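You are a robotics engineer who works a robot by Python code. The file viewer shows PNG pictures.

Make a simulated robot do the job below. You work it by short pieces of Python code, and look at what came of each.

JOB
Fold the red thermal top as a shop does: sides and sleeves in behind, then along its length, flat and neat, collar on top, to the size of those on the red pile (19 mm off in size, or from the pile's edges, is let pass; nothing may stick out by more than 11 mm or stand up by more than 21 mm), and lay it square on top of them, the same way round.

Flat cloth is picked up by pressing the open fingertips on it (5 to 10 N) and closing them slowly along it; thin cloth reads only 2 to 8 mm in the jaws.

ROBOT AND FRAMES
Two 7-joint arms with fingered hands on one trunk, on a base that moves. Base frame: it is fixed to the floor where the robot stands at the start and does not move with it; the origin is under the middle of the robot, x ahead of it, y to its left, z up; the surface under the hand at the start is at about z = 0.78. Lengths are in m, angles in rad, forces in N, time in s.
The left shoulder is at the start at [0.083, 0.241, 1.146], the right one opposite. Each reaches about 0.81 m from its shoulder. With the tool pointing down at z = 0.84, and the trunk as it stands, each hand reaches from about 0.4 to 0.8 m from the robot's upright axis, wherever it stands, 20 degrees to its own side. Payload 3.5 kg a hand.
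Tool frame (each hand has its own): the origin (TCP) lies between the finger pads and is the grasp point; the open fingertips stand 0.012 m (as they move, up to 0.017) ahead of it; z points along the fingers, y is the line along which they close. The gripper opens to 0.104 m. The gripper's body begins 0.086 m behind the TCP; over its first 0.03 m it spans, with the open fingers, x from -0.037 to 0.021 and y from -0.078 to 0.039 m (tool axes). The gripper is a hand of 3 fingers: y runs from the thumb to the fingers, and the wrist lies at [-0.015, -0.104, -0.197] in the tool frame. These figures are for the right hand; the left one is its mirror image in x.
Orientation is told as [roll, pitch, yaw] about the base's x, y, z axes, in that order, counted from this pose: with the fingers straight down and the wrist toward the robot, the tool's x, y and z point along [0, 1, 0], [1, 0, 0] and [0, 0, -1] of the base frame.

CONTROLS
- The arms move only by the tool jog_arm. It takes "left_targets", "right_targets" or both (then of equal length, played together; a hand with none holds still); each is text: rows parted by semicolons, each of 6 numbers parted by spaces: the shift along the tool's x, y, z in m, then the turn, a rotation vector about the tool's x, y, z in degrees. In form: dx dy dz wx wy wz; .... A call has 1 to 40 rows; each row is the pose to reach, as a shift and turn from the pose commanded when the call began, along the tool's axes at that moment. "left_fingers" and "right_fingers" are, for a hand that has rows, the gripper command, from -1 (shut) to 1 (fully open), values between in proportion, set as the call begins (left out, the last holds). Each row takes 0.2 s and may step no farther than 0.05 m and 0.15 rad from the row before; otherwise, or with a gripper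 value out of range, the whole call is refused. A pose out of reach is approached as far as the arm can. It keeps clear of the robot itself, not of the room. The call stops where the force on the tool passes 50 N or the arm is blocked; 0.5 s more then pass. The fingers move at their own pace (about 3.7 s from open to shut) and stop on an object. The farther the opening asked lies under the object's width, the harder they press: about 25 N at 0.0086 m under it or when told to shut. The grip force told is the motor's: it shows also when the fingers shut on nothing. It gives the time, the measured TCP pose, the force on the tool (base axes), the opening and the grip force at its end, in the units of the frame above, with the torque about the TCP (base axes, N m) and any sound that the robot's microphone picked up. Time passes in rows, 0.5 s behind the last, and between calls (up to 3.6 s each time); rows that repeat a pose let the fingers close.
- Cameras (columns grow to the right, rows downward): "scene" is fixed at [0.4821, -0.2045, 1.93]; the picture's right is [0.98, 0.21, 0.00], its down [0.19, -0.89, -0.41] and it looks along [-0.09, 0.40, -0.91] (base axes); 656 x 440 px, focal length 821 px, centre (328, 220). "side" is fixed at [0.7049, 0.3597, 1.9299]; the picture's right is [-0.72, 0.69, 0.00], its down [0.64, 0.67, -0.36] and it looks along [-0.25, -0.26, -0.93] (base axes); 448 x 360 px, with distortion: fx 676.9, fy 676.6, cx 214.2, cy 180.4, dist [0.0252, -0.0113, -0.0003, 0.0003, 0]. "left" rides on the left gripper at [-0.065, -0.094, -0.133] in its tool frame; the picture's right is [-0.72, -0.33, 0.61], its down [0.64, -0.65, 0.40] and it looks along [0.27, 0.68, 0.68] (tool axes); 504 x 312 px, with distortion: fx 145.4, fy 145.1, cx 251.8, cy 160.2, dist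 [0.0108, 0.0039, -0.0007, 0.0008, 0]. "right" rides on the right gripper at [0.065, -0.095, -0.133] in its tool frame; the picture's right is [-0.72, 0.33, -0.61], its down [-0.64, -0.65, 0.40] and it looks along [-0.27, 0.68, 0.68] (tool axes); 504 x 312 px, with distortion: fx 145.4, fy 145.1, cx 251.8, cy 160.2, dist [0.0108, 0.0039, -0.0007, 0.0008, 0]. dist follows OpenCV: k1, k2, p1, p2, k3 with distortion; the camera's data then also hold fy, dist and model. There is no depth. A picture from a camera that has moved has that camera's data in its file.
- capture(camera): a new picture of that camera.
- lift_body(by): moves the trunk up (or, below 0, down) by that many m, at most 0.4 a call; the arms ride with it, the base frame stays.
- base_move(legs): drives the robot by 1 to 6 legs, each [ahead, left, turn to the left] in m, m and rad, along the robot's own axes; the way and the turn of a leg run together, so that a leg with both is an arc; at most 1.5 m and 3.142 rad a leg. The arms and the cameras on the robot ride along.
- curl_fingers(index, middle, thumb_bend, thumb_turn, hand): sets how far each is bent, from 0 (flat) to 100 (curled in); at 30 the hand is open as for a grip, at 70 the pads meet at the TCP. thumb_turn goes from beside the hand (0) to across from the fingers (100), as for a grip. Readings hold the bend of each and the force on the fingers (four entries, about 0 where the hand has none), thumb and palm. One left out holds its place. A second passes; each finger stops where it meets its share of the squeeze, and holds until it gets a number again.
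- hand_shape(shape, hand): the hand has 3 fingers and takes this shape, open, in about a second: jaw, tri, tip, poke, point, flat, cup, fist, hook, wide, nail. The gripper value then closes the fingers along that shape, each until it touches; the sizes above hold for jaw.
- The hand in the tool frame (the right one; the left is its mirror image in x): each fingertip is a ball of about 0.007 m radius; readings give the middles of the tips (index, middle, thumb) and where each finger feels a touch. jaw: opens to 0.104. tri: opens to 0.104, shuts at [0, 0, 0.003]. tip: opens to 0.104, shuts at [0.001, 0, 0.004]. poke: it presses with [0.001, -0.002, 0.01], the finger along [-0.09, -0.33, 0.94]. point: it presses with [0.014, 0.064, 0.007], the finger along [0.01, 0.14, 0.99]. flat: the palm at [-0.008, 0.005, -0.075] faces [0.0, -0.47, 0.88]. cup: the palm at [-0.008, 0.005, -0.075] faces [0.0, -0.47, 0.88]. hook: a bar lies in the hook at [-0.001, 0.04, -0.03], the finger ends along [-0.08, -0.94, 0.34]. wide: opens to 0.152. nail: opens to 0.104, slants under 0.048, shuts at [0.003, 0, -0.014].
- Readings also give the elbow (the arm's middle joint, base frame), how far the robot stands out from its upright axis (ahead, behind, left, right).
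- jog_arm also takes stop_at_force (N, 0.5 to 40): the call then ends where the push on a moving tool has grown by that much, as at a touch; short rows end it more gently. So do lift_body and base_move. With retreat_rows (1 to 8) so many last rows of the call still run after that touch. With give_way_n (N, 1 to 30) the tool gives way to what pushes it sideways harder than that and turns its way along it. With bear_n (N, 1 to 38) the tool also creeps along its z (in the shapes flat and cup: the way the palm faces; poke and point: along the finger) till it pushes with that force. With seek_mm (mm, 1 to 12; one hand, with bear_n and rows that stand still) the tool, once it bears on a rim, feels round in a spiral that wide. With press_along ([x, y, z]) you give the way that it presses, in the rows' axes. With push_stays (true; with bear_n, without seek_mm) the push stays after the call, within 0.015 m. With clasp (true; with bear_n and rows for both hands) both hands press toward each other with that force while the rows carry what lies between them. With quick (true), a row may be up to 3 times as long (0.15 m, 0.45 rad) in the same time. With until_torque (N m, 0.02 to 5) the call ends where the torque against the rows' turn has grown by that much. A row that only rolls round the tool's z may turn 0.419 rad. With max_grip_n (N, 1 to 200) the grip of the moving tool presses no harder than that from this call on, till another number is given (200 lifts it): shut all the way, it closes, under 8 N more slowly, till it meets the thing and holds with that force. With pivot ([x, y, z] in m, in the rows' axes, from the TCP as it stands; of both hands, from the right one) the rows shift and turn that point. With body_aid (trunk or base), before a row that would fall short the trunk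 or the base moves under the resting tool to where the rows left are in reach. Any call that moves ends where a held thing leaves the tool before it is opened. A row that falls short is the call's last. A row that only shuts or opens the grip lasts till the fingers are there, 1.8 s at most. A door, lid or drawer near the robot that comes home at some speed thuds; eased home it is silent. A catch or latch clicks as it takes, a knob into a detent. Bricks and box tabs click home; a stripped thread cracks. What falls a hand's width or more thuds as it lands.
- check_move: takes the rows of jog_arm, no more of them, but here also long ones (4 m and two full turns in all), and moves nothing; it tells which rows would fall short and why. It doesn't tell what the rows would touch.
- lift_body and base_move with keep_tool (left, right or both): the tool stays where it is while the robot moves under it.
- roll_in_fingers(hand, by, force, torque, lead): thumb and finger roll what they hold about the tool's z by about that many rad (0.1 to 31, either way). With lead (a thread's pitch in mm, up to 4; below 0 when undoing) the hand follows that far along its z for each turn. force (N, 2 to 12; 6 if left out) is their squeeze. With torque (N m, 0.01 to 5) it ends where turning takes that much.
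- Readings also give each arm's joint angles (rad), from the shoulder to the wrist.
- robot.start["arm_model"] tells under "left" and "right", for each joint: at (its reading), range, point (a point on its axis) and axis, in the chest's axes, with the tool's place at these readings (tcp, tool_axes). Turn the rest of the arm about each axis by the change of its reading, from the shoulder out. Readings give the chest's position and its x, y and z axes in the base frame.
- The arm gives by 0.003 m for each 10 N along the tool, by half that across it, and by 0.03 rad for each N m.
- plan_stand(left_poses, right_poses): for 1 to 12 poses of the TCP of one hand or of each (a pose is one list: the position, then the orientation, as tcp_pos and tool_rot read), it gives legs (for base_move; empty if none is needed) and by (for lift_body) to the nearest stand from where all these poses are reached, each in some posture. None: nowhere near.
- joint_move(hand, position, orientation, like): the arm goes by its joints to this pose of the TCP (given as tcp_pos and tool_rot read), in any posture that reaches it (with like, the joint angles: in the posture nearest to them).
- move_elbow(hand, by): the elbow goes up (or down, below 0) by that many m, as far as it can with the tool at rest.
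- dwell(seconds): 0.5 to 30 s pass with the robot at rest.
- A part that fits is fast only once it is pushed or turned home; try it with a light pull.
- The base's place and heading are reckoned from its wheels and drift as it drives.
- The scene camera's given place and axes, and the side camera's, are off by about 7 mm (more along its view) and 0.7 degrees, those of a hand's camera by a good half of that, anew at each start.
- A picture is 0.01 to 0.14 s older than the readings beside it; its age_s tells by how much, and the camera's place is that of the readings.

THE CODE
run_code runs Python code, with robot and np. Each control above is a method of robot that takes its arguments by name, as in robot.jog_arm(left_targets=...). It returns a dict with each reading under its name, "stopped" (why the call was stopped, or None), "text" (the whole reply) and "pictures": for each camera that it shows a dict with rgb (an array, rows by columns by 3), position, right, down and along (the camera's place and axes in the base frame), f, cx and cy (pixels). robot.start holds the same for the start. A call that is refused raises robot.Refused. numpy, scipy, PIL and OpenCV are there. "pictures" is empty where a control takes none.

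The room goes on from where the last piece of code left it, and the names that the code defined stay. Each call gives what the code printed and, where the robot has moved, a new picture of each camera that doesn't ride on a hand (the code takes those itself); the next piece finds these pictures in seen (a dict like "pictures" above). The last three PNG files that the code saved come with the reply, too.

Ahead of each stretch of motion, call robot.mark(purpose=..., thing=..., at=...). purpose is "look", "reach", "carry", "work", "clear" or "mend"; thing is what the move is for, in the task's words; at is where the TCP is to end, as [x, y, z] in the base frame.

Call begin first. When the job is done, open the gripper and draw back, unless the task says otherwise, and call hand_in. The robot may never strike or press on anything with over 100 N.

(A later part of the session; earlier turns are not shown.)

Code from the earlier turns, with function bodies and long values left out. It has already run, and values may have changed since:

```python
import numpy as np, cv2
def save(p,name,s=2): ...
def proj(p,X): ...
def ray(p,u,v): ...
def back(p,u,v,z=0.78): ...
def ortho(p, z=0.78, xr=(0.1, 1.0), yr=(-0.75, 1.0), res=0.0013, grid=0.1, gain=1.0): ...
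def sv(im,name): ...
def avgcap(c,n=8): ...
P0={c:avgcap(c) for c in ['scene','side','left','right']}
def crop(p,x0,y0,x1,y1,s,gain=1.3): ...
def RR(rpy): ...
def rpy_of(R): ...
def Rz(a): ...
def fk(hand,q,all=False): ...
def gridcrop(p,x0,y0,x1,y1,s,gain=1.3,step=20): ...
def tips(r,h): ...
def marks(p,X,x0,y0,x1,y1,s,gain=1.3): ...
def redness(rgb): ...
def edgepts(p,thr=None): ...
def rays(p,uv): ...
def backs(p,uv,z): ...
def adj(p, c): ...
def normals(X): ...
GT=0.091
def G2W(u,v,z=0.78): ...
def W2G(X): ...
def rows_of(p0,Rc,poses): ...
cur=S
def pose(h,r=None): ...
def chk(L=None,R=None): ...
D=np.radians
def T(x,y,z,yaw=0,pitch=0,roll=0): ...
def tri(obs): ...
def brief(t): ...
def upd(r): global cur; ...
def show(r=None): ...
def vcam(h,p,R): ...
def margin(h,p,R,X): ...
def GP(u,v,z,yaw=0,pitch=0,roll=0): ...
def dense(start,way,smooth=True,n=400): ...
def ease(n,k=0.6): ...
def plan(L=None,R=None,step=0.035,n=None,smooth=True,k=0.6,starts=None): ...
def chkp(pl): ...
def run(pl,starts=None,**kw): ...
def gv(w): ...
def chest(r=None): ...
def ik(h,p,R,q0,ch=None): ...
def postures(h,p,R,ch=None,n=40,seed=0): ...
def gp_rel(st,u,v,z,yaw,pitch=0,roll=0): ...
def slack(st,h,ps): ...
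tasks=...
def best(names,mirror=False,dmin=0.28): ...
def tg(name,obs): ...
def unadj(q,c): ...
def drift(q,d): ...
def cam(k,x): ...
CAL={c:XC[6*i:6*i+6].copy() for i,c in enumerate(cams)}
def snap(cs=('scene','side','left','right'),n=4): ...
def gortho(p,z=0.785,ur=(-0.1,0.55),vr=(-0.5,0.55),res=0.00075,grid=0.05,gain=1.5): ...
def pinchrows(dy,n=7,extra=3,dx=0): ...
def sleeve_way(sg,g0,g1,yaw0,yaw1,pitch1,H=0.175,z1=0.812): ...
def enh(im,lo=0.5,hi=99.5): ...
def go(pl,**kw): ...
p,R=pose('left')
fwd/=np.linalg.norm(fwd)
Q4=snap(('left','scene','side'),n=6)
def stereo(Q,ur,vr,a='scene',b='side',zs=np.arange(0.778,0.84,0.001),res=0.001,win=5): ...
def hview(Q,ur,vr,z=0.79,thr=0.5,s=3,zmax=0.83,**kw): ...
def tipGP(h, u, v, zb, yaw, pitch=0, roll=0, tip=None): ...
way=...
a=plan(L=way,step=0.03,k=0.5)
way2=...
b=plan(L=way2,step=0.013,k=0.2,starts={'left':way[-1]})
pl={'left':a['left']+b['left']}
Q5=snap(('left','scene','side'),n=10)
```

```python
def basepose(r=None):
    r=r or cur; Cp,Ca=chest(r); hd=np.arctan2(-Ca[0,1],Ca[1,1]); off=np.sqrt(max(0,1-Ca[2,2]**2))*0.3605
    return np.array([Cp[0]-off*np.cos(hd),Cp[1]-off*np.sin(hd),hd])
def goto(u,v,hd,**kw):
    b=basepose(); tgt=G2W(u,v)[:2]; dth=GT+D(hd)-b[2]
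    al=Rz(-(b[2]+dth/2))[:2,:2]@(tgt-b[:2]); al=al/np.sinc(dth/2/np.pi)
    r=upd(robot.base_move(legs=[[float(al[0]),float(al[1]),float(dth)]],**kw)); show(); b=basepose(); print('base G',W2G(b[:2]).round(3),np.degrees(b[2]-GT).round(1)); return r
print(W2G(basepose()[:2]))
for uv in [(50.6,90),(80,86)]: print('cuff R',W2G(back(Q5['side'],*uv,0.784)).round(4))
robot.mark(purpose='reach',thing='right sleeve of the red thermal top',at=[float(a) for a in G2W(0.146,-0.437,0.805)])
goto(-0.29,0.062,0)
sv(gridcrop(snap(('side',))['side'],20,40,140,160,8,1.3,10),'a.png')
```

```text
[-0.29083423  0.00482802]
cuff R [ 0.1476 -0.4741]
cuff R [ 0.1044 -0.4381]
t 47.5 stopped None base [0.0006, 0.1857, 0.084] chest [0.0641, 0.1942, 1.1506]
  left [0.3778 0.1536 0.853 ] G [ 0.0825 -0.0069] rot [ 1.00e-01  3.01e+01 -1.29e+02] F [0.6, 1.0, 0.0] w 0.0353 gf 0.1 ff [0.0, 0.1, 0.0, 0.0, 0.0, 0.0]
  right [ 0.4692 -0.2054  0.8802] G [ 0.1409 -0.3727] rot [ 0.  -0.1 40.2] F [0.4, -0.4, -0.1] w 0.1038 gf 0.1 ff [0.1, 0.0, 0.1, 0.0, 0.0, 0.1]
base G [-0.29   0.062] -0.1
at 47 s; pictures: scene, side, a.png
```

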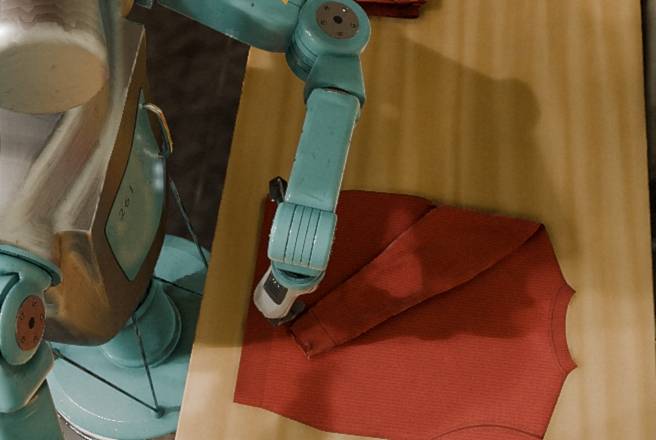

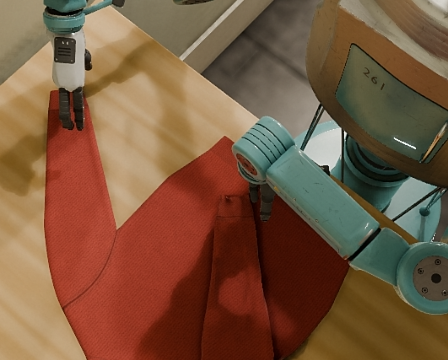

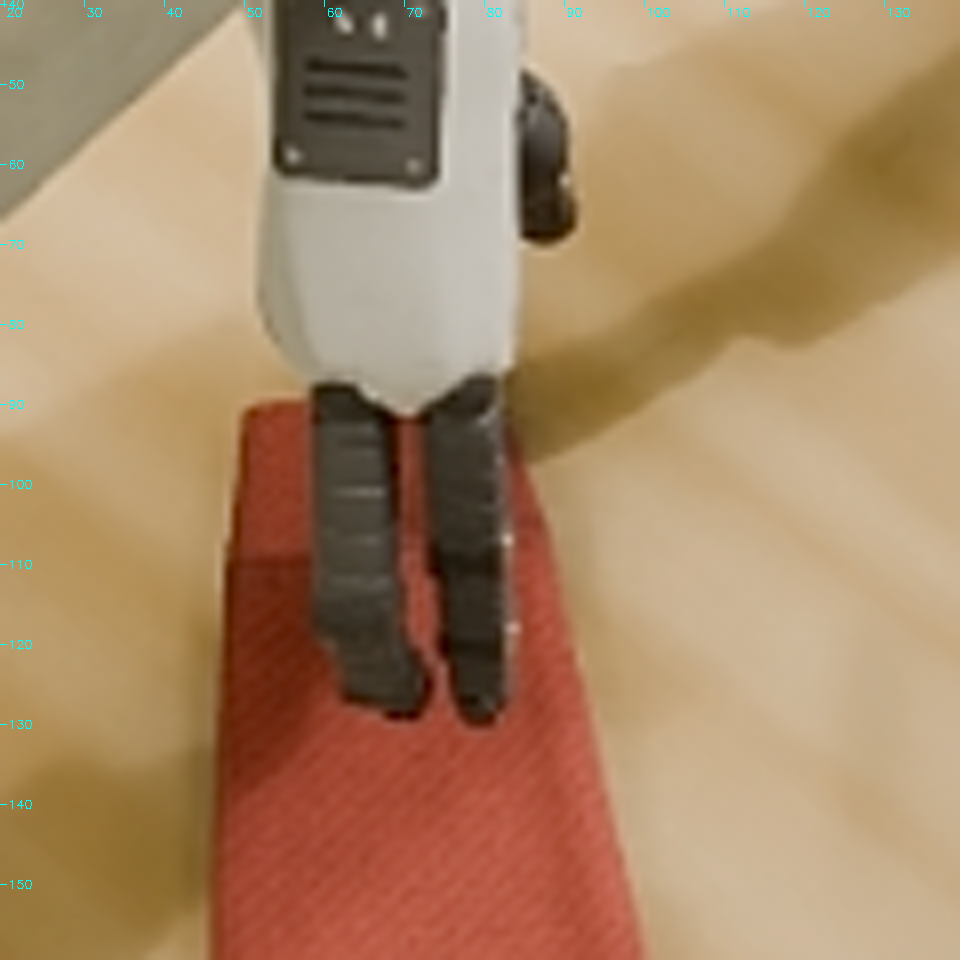

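```python
gR=GP(0.147,-0.436,0.803,42)
pl=plan(L=[GP(0.13,0.1,0.92,-110,15),GP(0.27,0.29,0.94,-80,0)],R=[GP(0.146,-0.43,0.845,41),gR],n=14)
r=go(pl,right_fingers=gv(0.033)); print(W2G(r['right_elbow']),r['right_elbow'],r['right_fingertips'])
Q5=snap(('right','side'))
X=tips(cur,'right'); Xd=X.copy(); Xd[:,2]=0.784
sv(marks(Q5['right'],Xd,160,120,340,270,7,1.5),'a.png')
```

```text
t 50.8 stopped None base [0.0006, 0.186, 0.084] chest [0.064, 0.1939, 1.1506]
  left [0.5372 0.4662 0.9403] G [0.2697 0.2899] rot [  0.    0.  -74.7] F [0.1, -0.6, -0.3] w 0.0353 gf 0.1 ff [0.0, 0.1, 0.0, 0.0, 0.1, 0.0]
  right [ 0.4808 -0.2681  0.8025] G [ 0.1468 -0.4362] rot [-0.2  0.1 47.2] F [-0.4, -0.7, -0.9] w 0.0341 gf 0.1 ff [0.1, 0.0, 0.0, 0.1, 0.1, 0.1]
[-0.16101433 -0.38897736] [0.17, -0.249, 0.934] [[0.006, 0.0227, 0.0038], [-0.0113, 0.0239, 0.0042], [-0.0003, -0.0253, 0.0028]]
at 51 s; pictures: scene, side, a.png
```

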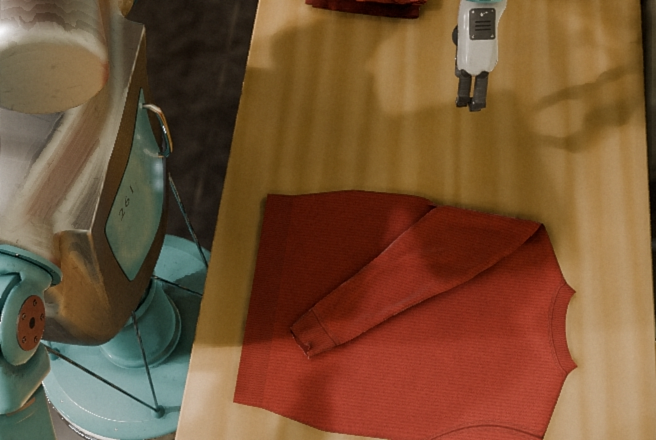

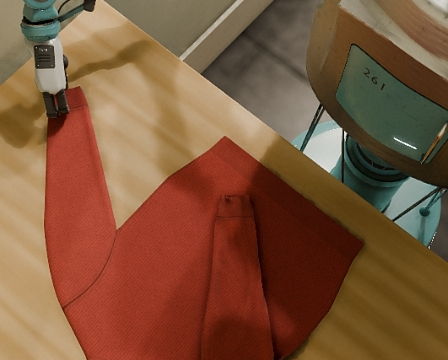

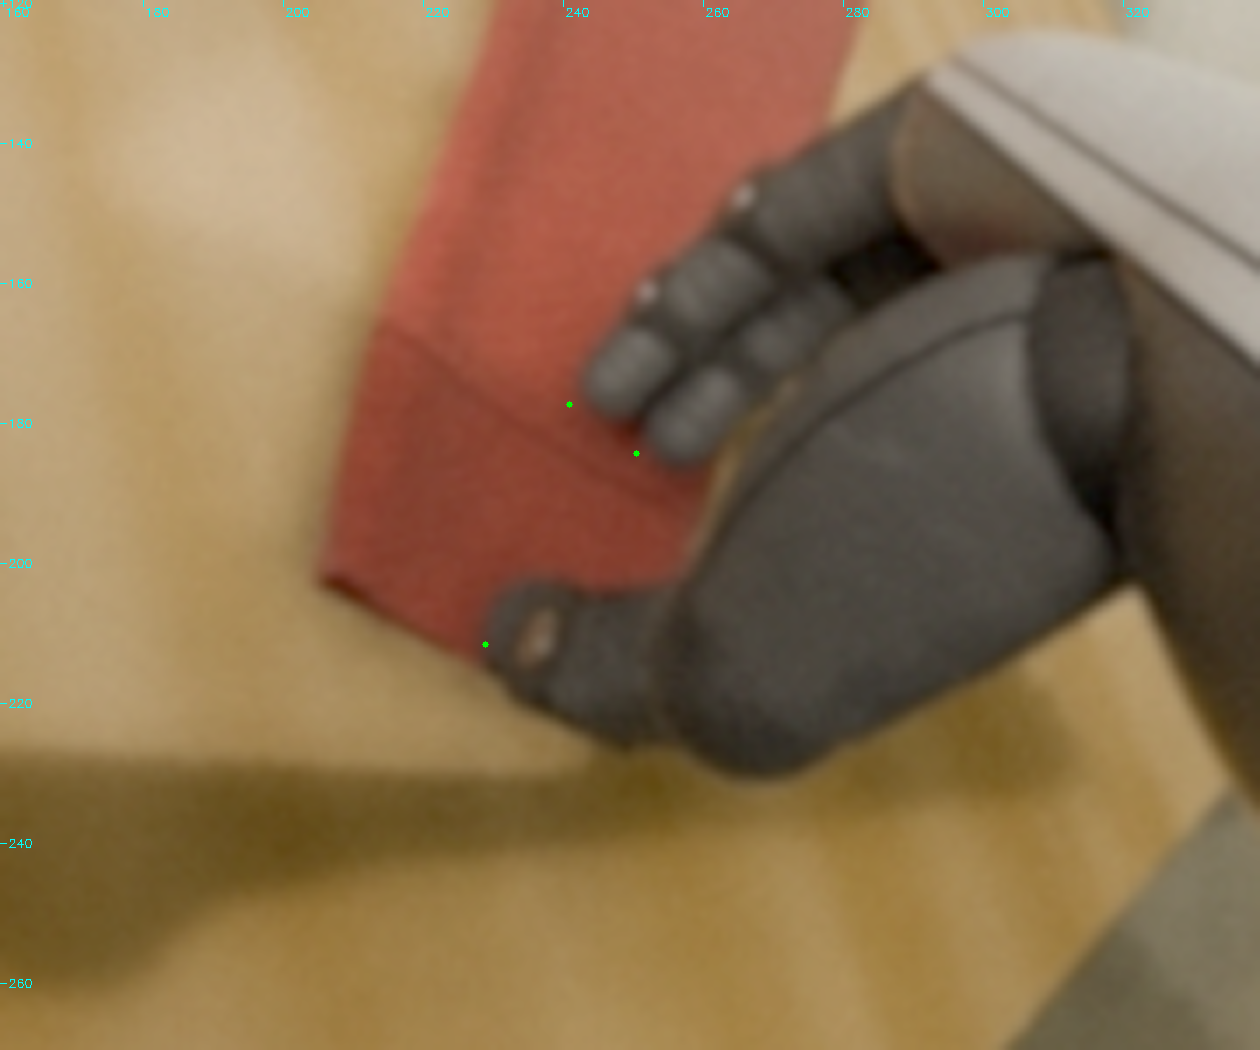

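```python
def press(hands,d,f=7):
    kw={h+'_targets':'; '.join(f'0 0 {x:.4f} 0 0 0' for x in (d*0.6,d,d,d,d)) for h in hands}
    r=upd(robot.jog_arm(bear_n=f,**kw)); show(); return r
press(['right'],0.006)
r=upd(robot.jog_arm(right_targets=pinchrows(0.017,6,3),right_fingers=-1,bear_n=7)); show(); print(r['right_fingertips'])
Q5=snap(('right',)); sv(gridcrop(Q5['right'],160,120,340,270,6,1.5),'a.png')
wayR=[GP(0.165,-0.42,0.815,43),GP(0.195,-0.395,0.89,48),GP(0.235,-0.335,0.975,58),GP(0.25,-0.22,1.032,75),GP(0.24,-0.06,0.997,90,8),GP(0.225,0.04,0.885,104,16),GP(0.19,0.052,0.845,114,22),GP(0.145,0.048,0.826,124,28),GP(0.107,0.036,0.814,132,30)]
print(chkp(plan(R=wayR,step=0.03)))
robot.mark(purpose='work',thing='right sleeve of the red thermal top',at=[float(a) for a in wayR[-1][0]])
r=go(plan(R=wayR[:4],step=0.028,k=0.4)); print(W2G(cur['right_elbow']),cur['right_elbow'],cur['right_joint angles'])
Q5=snap(('right','side')); sv(gridcrop(Q5['right'],100,60,420,312,4,1.5),'b.png'); sv(gridcrop(Q5['side'],0,80,260,360,4,1.3),'c.png')
```

```text
t 52.3 stopped None base [0.0006, 0.186, 0.084] chest [0.0634, 0.1944, 1.1506]
  left [0.5368 0.4662 0.9399] G [0.2693 0.2899] rot [  0.    0.  -74.7] F [0.1, 0.0, -0.2] w 0.0353 gf 0.0 ff [0.0, 0.0, 0.0, 0.1, 0.1, 0.0]
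  right [ 0.481  -0.268   0.7931] G [ 0.147  -0.4362] rot [-0.3  0.2 47.2] F [-0.1, -0.7, 8.3] w 0.031 gf 2.7 ff [0.1, 0.0, 0.0, 0.1, 0.0, 0.0]
left_mean force [0.09, -0.19, -0.19]
right_mean force [-0.37, -0.38, 8.68]
t 54.7 stopped None base [0.0005, 0.186, 0.084] chest [0.0632, 0.1945, 1.1507]
  left [0.5366 0.4664 0.9402] G [0.2691 0.2901] rot [  0.    0.  -74.7] F [-0.1, -0.1, -0.2] w 0.0353 gf 0.0 ff [0.0, 0.0, 0.0, 0.0, 0.0, 0.0]
  right [ 0.4925 -0.2545  0.7921] G [ 0.1597 -0.4238] rot [-0.1 -0.4 47.2] F [-1.2, -0.6, 7.2] w 0.0034 gf 25.3 ff [0.1, 0.1, 0.0, 0.1, 0.0, 0.0]
left_mean force [0.02, -0.12, -0.07]
right_mean force [-0.6, -1.49, 7.94]
[[0.0061, 0.0081, 0.0039], [-0.0095, 0.0025, 0.0008], [0.0022, -0.0047, 0.0008]]
every row is in reach
t 57.8 stopped None base [0.0006, 0.186, 0.084] chest [0.0641, 0.1941, 1.1508]
  left [0.5374 0.4661 0.9398] G [0.2698 0.2898] rot [  0.    0.  -74.7] F [-0.1, 0.4, -0.2] w 0.0353 gf 0.1 ff [0.0, 0.0, 0.1, 0.1, 0.0, 0.0]
  right [ 0.5661 -0.0429  1.0271] G [ 0.2522 -0.2197] rot [ 0.3  0.4 80.1] F [1.1, 0.2, -0.4] w 0.0019 gf 25.4 ff [0.1, 0.0, 0.1, 0.0, 0.1, 0.0]
[ 0.01091763 -0.37554601] [0.34, -0.22, 1.074] [1.316, 0.757, -0.534, 1.422, 1.595, -1.773, -0.754]
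at 59 s; pictures: scene, side, a.png, b.png, c.png
```

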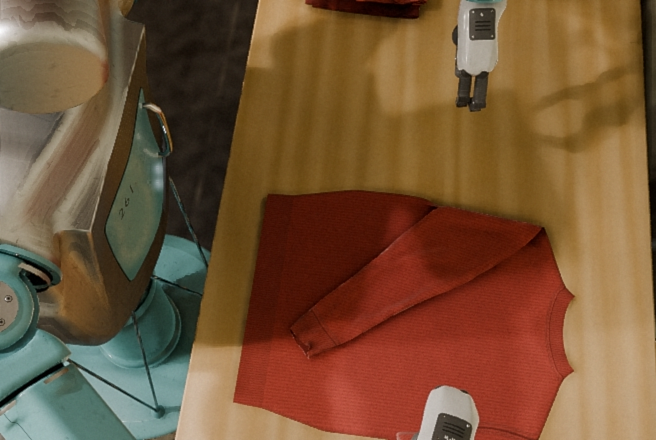

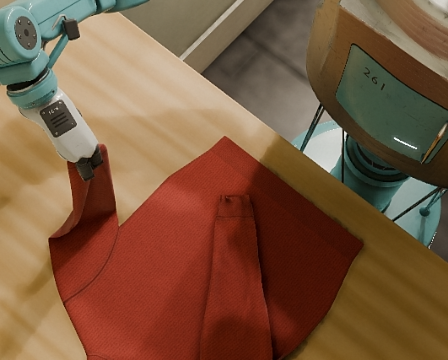

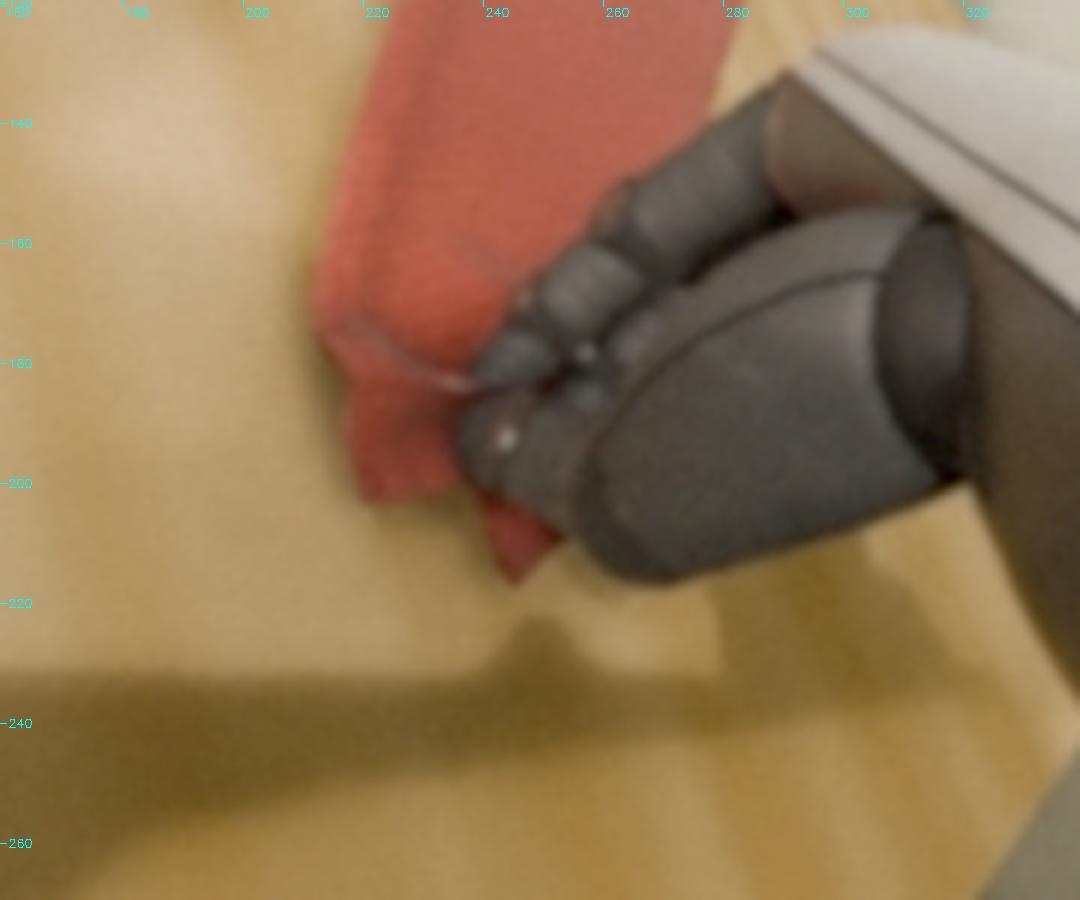

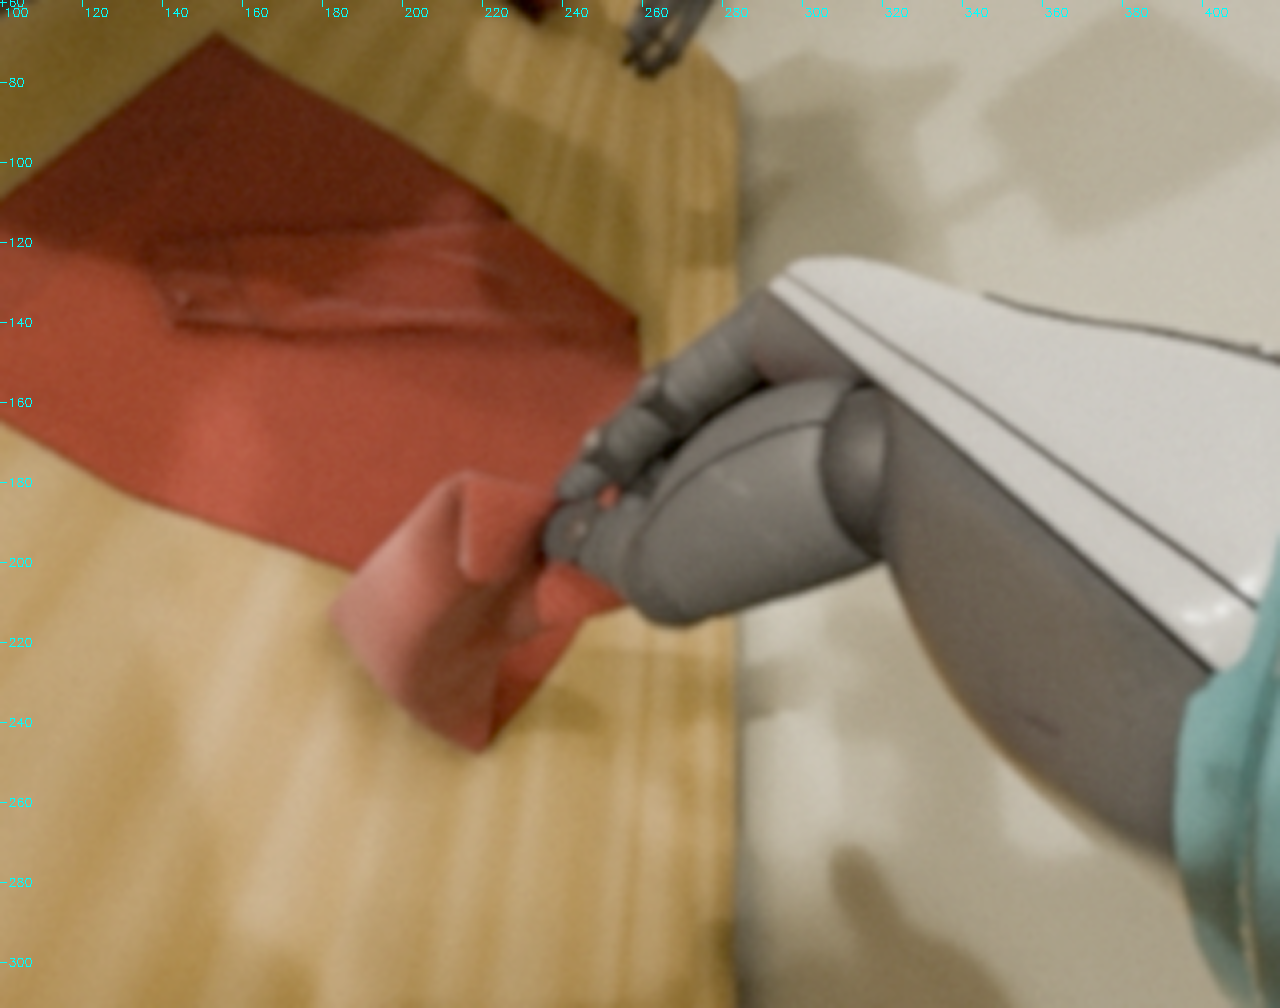

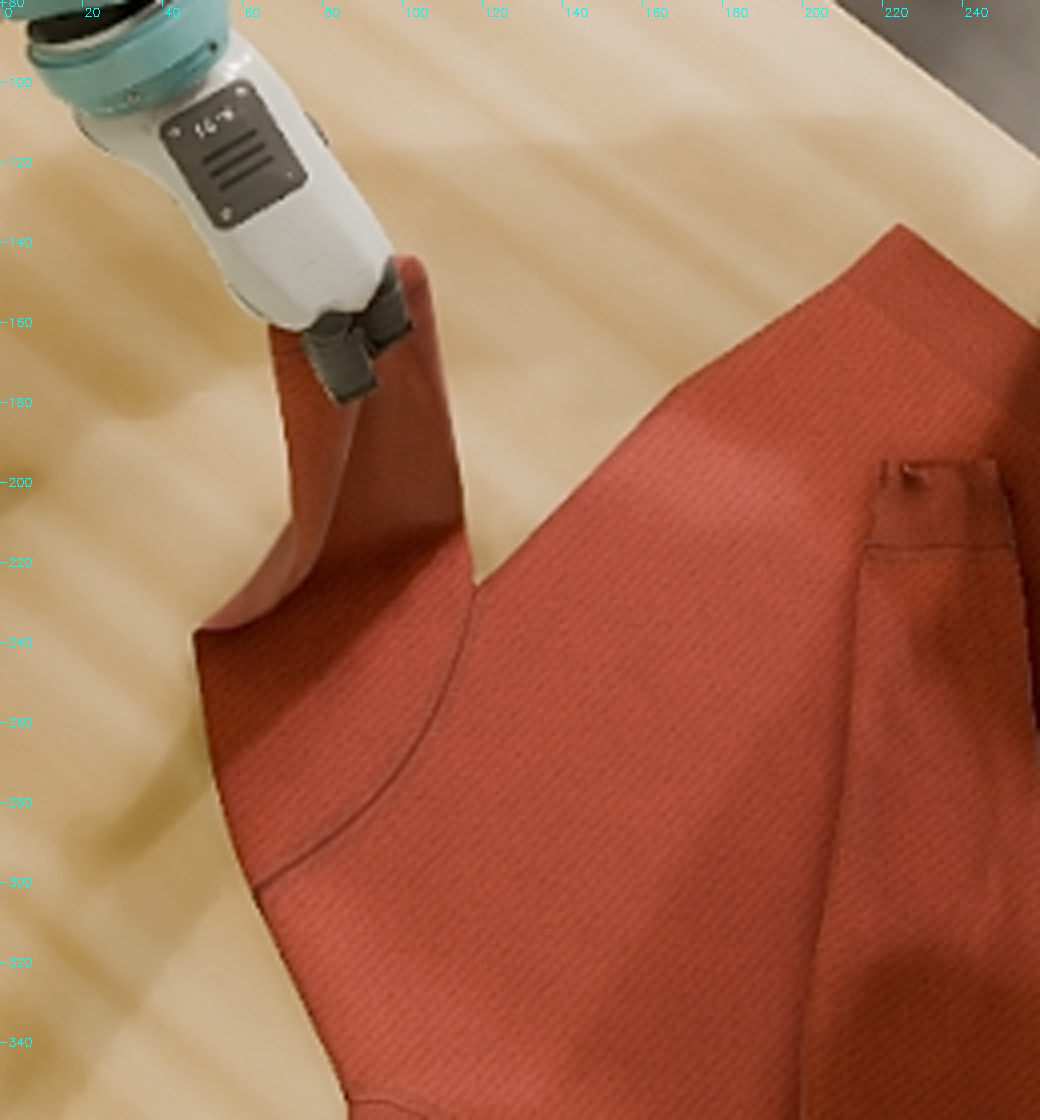

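```python
wayR2=[GP(0.24,-0.07,0.99,90,8),GP(0.222,0.028,0.888,104,16),GP(0.188,0.044,0.848,114,22),GP(0.145,0.042,0.83,124,28),GP(0.107,0.030,0.816,132,30)]
r=go(plan(R=wayR2,step=0.024,k=0.5)); print(W2G(cur['right_elbow']),cur['right_elbow'],cur['right_joint angles'])
Q5=snap(('right','side','scene','left')); sv(gridcrop(Q5['right'],40,60,400,312,3.5,1.5),'a.png')
def both(Q,vr=(-0.25,0.25),ur=(-0.05,0.52),**kw): return np.hstack([gortho(Q['scene'],vr=vr,ur=ur,**kw),gortho(Q['side'],vr=vr,ur=ur,**kw)])
sv(both(Q5),'b.png')
```

```text
t 62.9 stopped None base [0.0006, 0.186, 0.084] chest [0.0641, 0.1938, 1.1501]
  left [0.5372 0.4659 0.9401] G [0.2696 0.2896] rot [  0.    0.  -74.7] F [0.0, 0.1, -0.2] w 0.0353 gf 0.0 ff [0.0, 0.0, 0.1, 0.0, 0.0, 0.1]
  right [0.3977 0.1922 0.8163] G [0.1058 0.0297] rot [-1.000e-01  2.970e+01  1.371e+02] F [-0.7, -0.3, 2.7] w 0.0015 gf 24.7 ff [0.0, 0.1, 0.1, 0.1, 0.0, 0.1]
[ 0.05370143 -0.22581443] [0.369, -0.067, 0.999] [1.21, 0.246, -1.333, 1.808, 1.173, -1.681, -0.841]
at 63 s; pictures: scene, side, a.png, b.png
```

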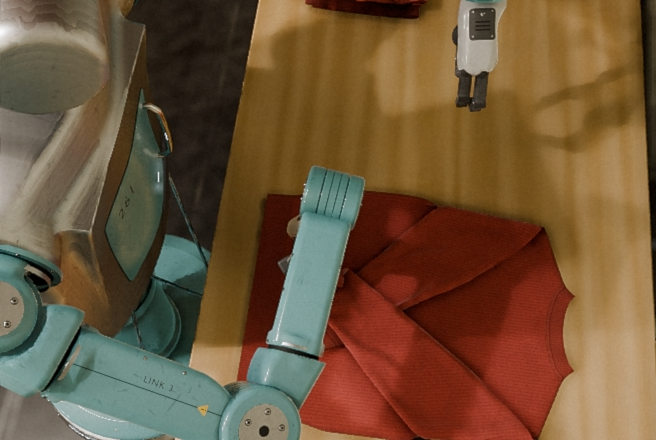

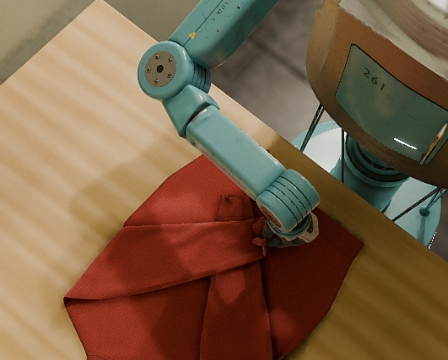

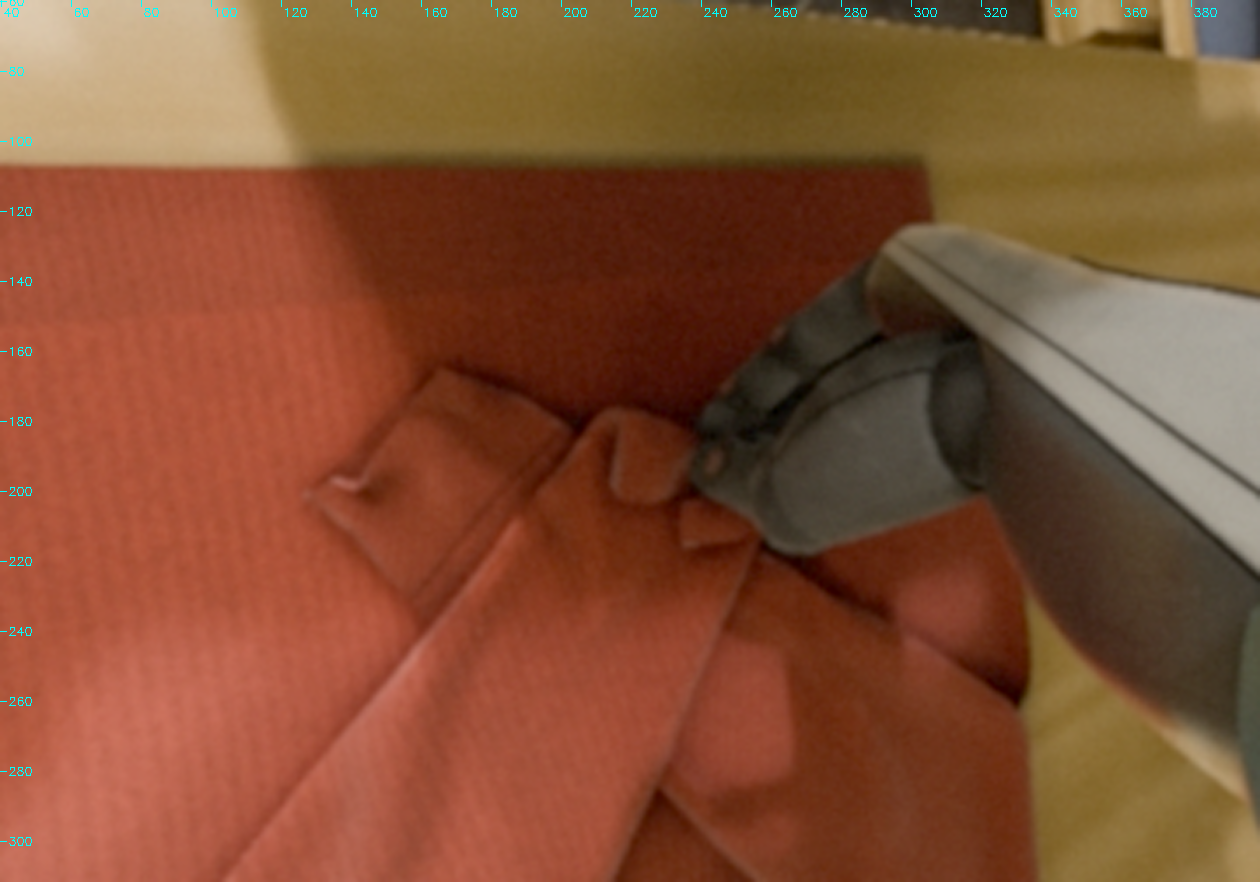

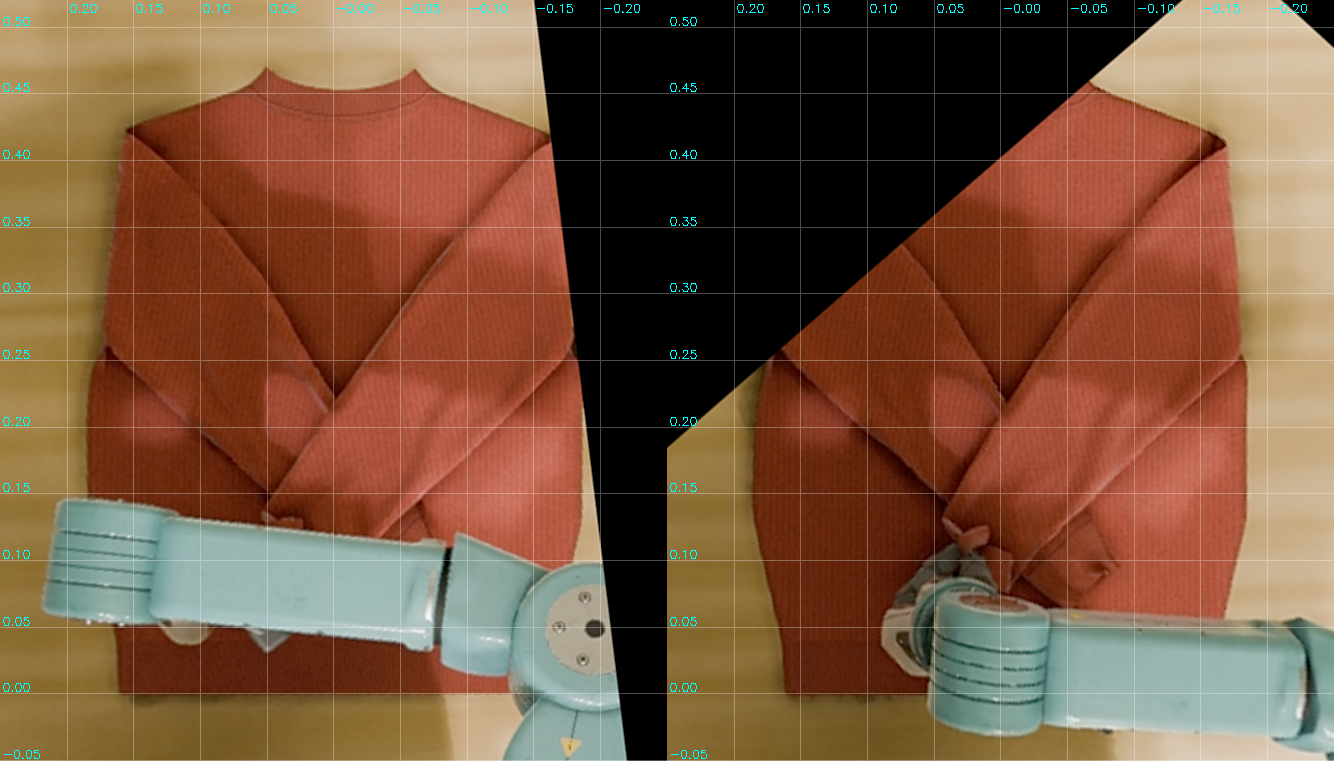

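```python
tR=(-0.0026,0.024,0.004)
p,R=pose('right')
rel=[(p+[0,0,z],R) for z in (0.002,0.005,0.009,0.016)]
w1=[tipGP('right',0.105,0.034,0.834,135,30,tip=tR),tipGP('right',0.148,-0.012,0.822,136,30,tip=tR),tipGP('right',0.150,-0.014,0.7965,136,30,tip=tR)]
w2=[tipGP('right',0.125,0.010,0.7945,136,30,tip=tR),tipGP('right',0.10,0.034,0.790,136,30,tip=tR),tipGP('right',0.072,0.06,0.7885,136,30,tip=tR),tipGP('right',0.06,0.07,0.803,134,28,tip=tR),tipGP('right',0.058,0.072,0.85,128,22,tip=tR)]
pl={'right':rel+plan(R=w1,step=0.02,k=0.3,starts={'right':rel[-1]})['right']+plan(R=w2,step=0.015,k=0.2,starts={'right':w1[-1]})['right']}; print(len(pl['right']))
robot.mark(purpose='work',thing='right sleeve of the red thermal top (smooth it flat)',at=[float(x) for x in w2[-1][0]])
r=go(pl,right_fingers=gv(0.033))
Q5=snap(('right','side','scene'),n=10); sv(gridcrop(Q5['right'],40,100,400,312,3.5,1.5),'a.png')
sv(both(Q5),'b.png'); sv(hview(Q5,(0.05,0.45),(-0.2,0.2),s=2),'c.png')
```

```text
22
t 67.8 stopped None base [0.0006, 0.186, 0.084] chest [0.064, 0.1939, 1.1506]
  left [0.5373 0.4659 0.9399] G [0.2697 0.2896] rot [  0.    0.  -74.7] F [0.0, 0.1, 0.3] w 0.0353 gf 0.1 ff [0.0, 0.0, 0.0, 0.0, 0.0, 0.0]
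  right [0.3587 0.2132 0.8703] G [0.0689 0.0542] rot [  0.   22.2 133.3] F [-0.3, -1.4, 1.7] w 0.0338 gf 0.0 ff [0.1, 0.0, 0.0, 0.1, 0.1, 0.1]
at 68 s; pictures: scene, side, a.png, b.png, c.png
```

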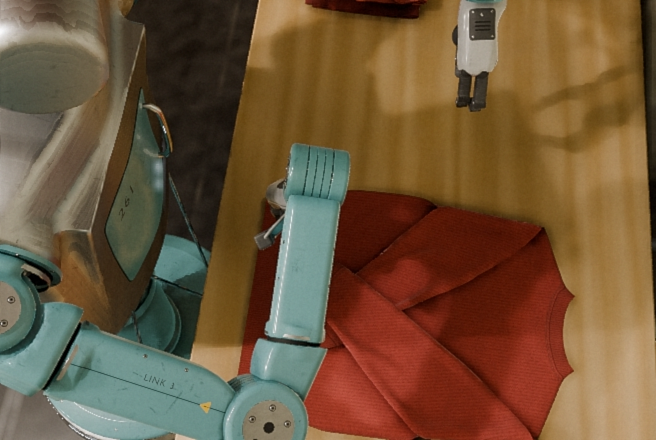

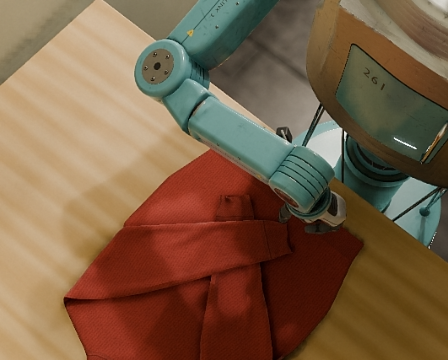

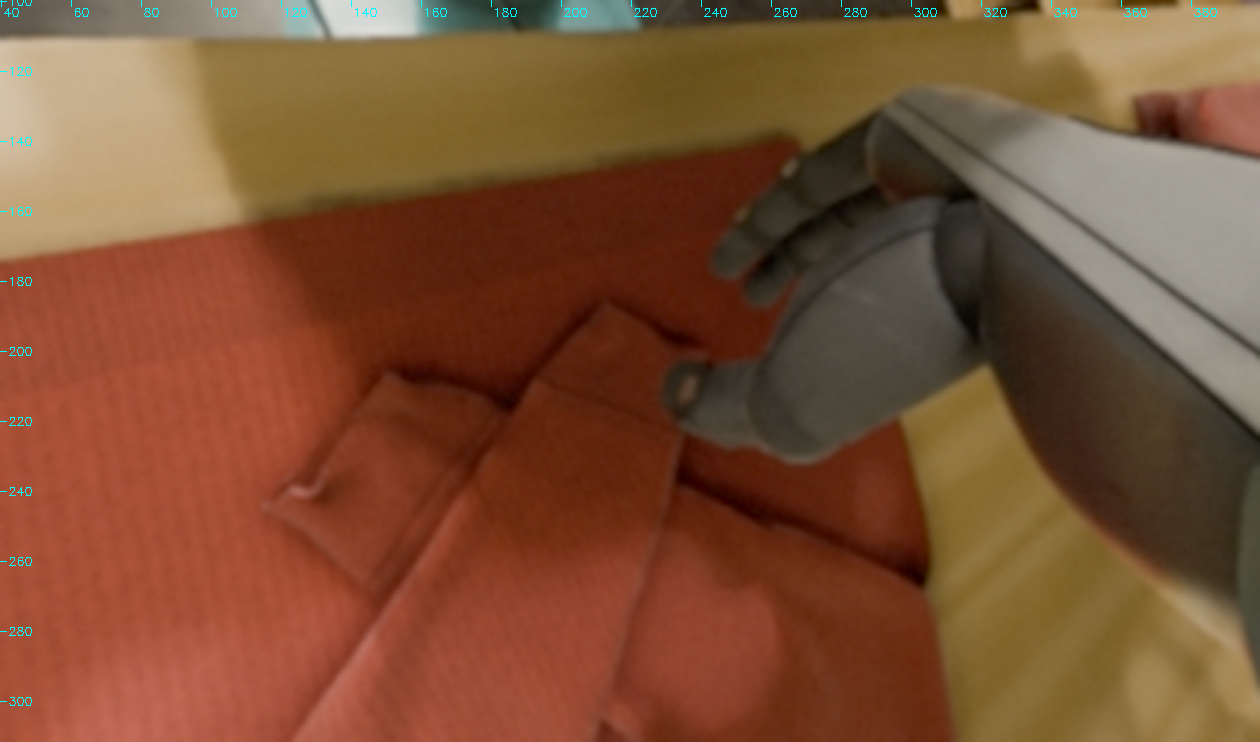

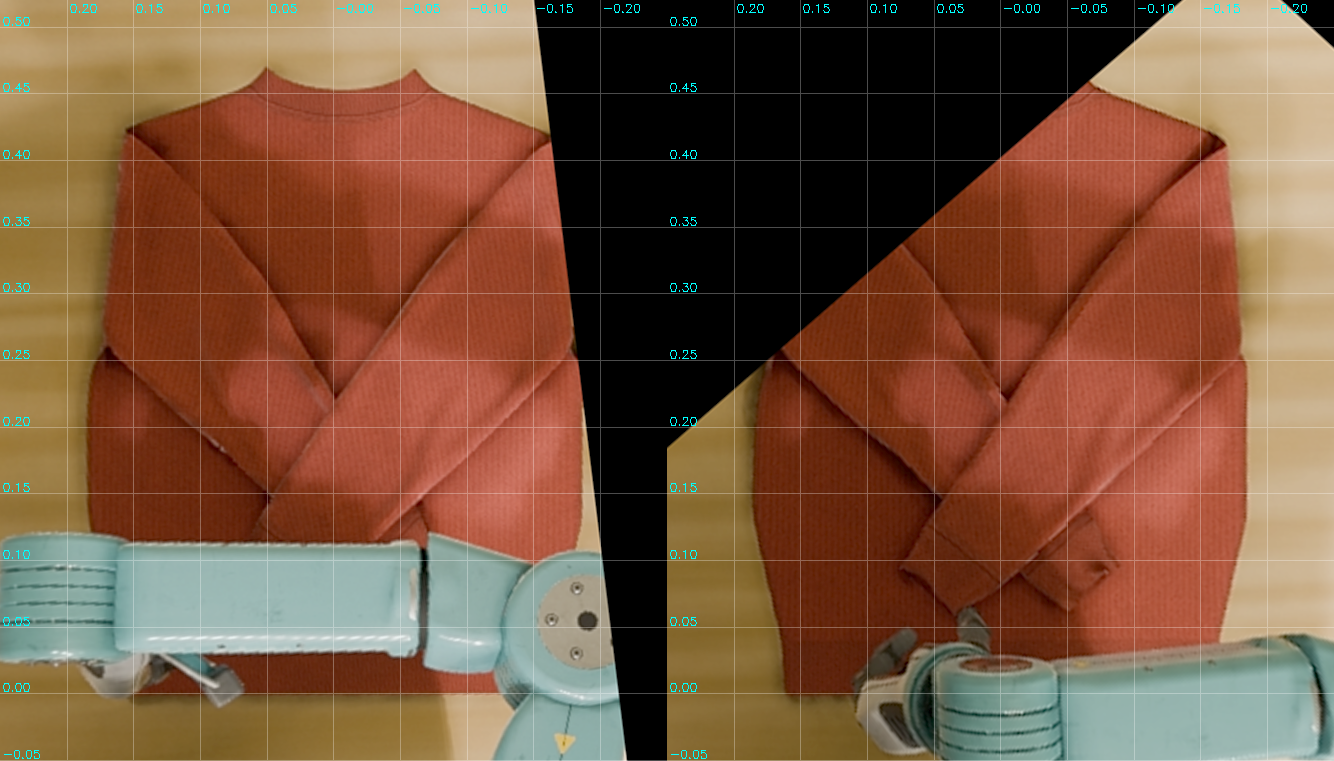

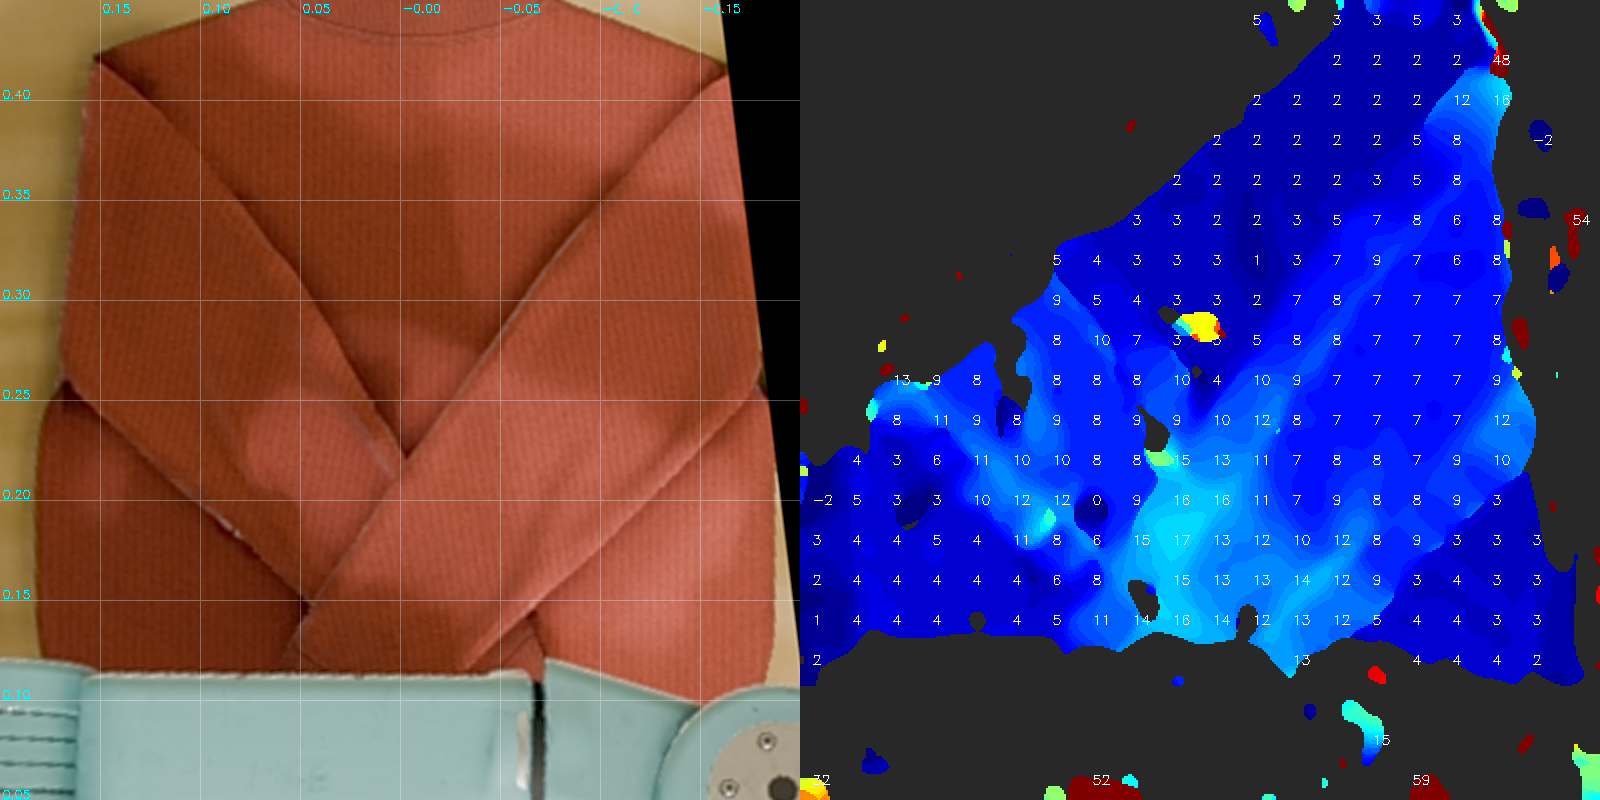

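```python
tasks['sideL']=[('left',(0.392,0.135,0.795,-122)),('left',(0.392,0.09,0.86,-90,12)),('left',(0.392,0.035,0.82,-58,30)),('right',(0.022,0.138,0.795,128)),('right',(0.025,0.04,0.81,52,-25))]
print(best(['sideL']),best(['sideL'],dmin=0.26))
def emu(st,ps):
    # the same pose relative to the robot, as seen from where it stands now
    p,R=gp_rel(st,*ps); b=basepose(); return Rz(b[2])@p+[b[0],b[1],0],Rz(b[2])@R
for st in [(-0.28,0.2,-45),(-0.28,0.22,-50),(-0.27,0.16,-40),(-0.27,0.26,-55)]:
    Lw=[(0.392,0.135,0.86,-122),(0.392,0.135,0.795,-122),(0.392,0.09,0.86,-90,12),(0.392,0.035,0.82,-58,30)]
    Rw=[(0.022,0.138,0.86,128),(0.022,0.138,0.795,128),(0.025,0.09,0.86,90,-10),(0.025,0.04,0.81,52,-25)]
    print(st,[round(slack(st,h,ps),3) for h,ps in tasks['sideL']],brief(chk(L=[emu(st,a) for a in Lw],R=[emu(st,a) for a in Rw])))
```

```text
[(0.026, -0.28, 0.2, -45.0), (0.025, -0.28, 0.22, -50.0), (0.023, -0.28, 0.26, -55.0), (0.023, -0.28, 0.24, -50.0)] [(0.037, -0.26, 0.24, -50.0), (0.034, -0.26, 0.28, -55.0), (0.032, -0.26, 0.22, -45.0), (0.031, -0.26, 0.26, -55.0)]
(-0.28, 0.2, -45) [np.float64(0.03), np.float64(0.081), np.float64(0.026), np.float64(0.032), np.float64(0.12)] every row is in reach
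(-0.28, 0.22, -50) [np.float64(0.038), np.float64(0.09), np.float64(0.033), np.float64(0.025), np.float64(0.134)] right hand would fall short: row 1, 2 (row 1: joint 2 at its end (1 is at the shoulder); short by 0.005 m and 0.017 rad; another posture of the arm reaches the last pose
(-0.27, 0.16, -40) [np.float64(0.032), np.float64(0.087), np.float64(0.035), np.float64(0.015), np.float64(0.082)] every row is in reach
(-0.27, 0.26, -55) [np.float64(0.05), np.float64(0.098), np.float64(0.037), np.float64(0.032), np.float64(0.139)] right hand would fall short: row 1, 2 (row 1: joint 2 at its end (1 is at the shoulder); short by 0.005 m and 0.017 rad; another posture of the arm reaches the last pose
at 68 s; pictures: scene, side
```

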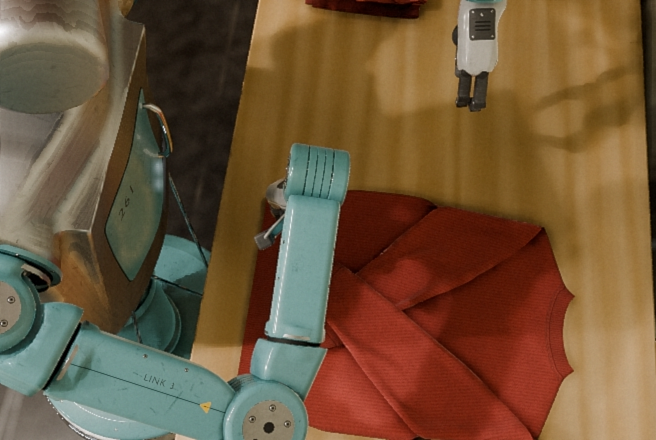

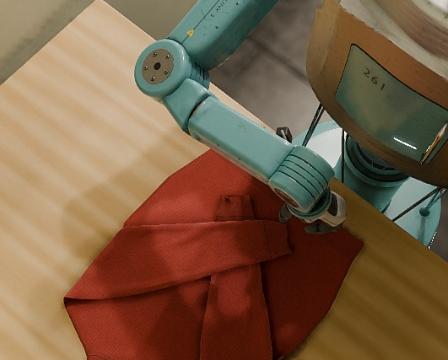

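```python
A=adj(P0['scene'],CAL['scene']);B=adj(P0['side'],CAL['side'])
def lineplanes(a,ua,b,ub):
    n1=np.cross(ray(a,*ua[0]),ray(a,*ua[1])); n2=np.cross(ray(b,*ub[0]),ray(b,*ub[1]))
    for z in (0.85,0.78,0.72,0.3):
        X=np.linalg.solve(np.array([n1,n2,[0,0,1]]),[n1@a['position'],n2@b['position'],z]); print(X.round(3),np.hypot(*X[:2]).round(3))
lineplanes(A,[(133,280),(187,375)],B,[(353.5,120),(316,162.5)])
print(); lineplanes(A,[(105,409.5),(181,400.5)],B,[(267,61),(275,130)])
```

```text
[0.108 0.148 0.85 ] 0.183
[0.116 0.138 0.78 ] 0.18
[0.122 0.13  0.72 ] 0.178
[0.167 0.073 0.3  ] 0.182

[ 0.146 -0.069  0.85 ] 0.162
[ 0.148 -0.052  0.78 ] 0.157
[ 0.149 -0.037  0.72 ] 0.154
[0.158 0.067 0.3  ] 0.171
at 68 s; pictures: none, as the robot has not moved
```

```python
robot.mark(purpose='reach',thing='left side of the red thermal top',at=[float(x) for x in G2W(0.392,0.135,0.8)])
r=goto(-0.278,0.19,-44,keep_tool='both'); print(r['left_joint angles'],r['right_joint angles'],r['left_elbow'],r['right_elbow'])
Q6=snap(n=8)
sv(np.hstack([gortho(Q6[c],vr=(-0.22,0.25),ur=(-0.1,0.52),z=0.784) for c in ('scene','left')]),'a.png')
sv(np.hstack([gortho(Q6[c],vr=(-0.22,0.25),ur=(-0.1,0.52),z=0.784) for c in ('side','right')]),'b.png')
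```

```text
t 74.4 stopped None base [0.0007, 0.3151, -0.673] chest [0.0502, 0.2786, 1.1515]
  left [0.5371 0.4684 0.94  ] G [0.2698 0.2921] rot [  0.1  -0.1 -75. ] F [0.5, -0.2, 0.1] w 0.0353 gf 0.0 ff [0.0, 0.1, 0.0, 0.0, 0.0, 0.1]
  right [0.359  0.2153 0.87  ] G [0.0694 0.0562] rot [1.000e-01 2.220e+01 1.333e+02] F [-0.5, -0.4, 1.1] w 0.0338 gf 0.0 ff [0.1, 0.1, 0.0, 0.0, 0.0, 0.0]
base G [-0.278  0.191] -43.8
[1.098, 2.096, -1.234, 2.135, 2.232, -0.707, -0.881] [1.37, -0.316, -1.389, 1.335, 1.405, -1.721, -1.381] [0.312, 0.729, 1.233] [0.194, 0.01, 1.051]
at 74 s; pictures: scene, side, a.png, b.png
```

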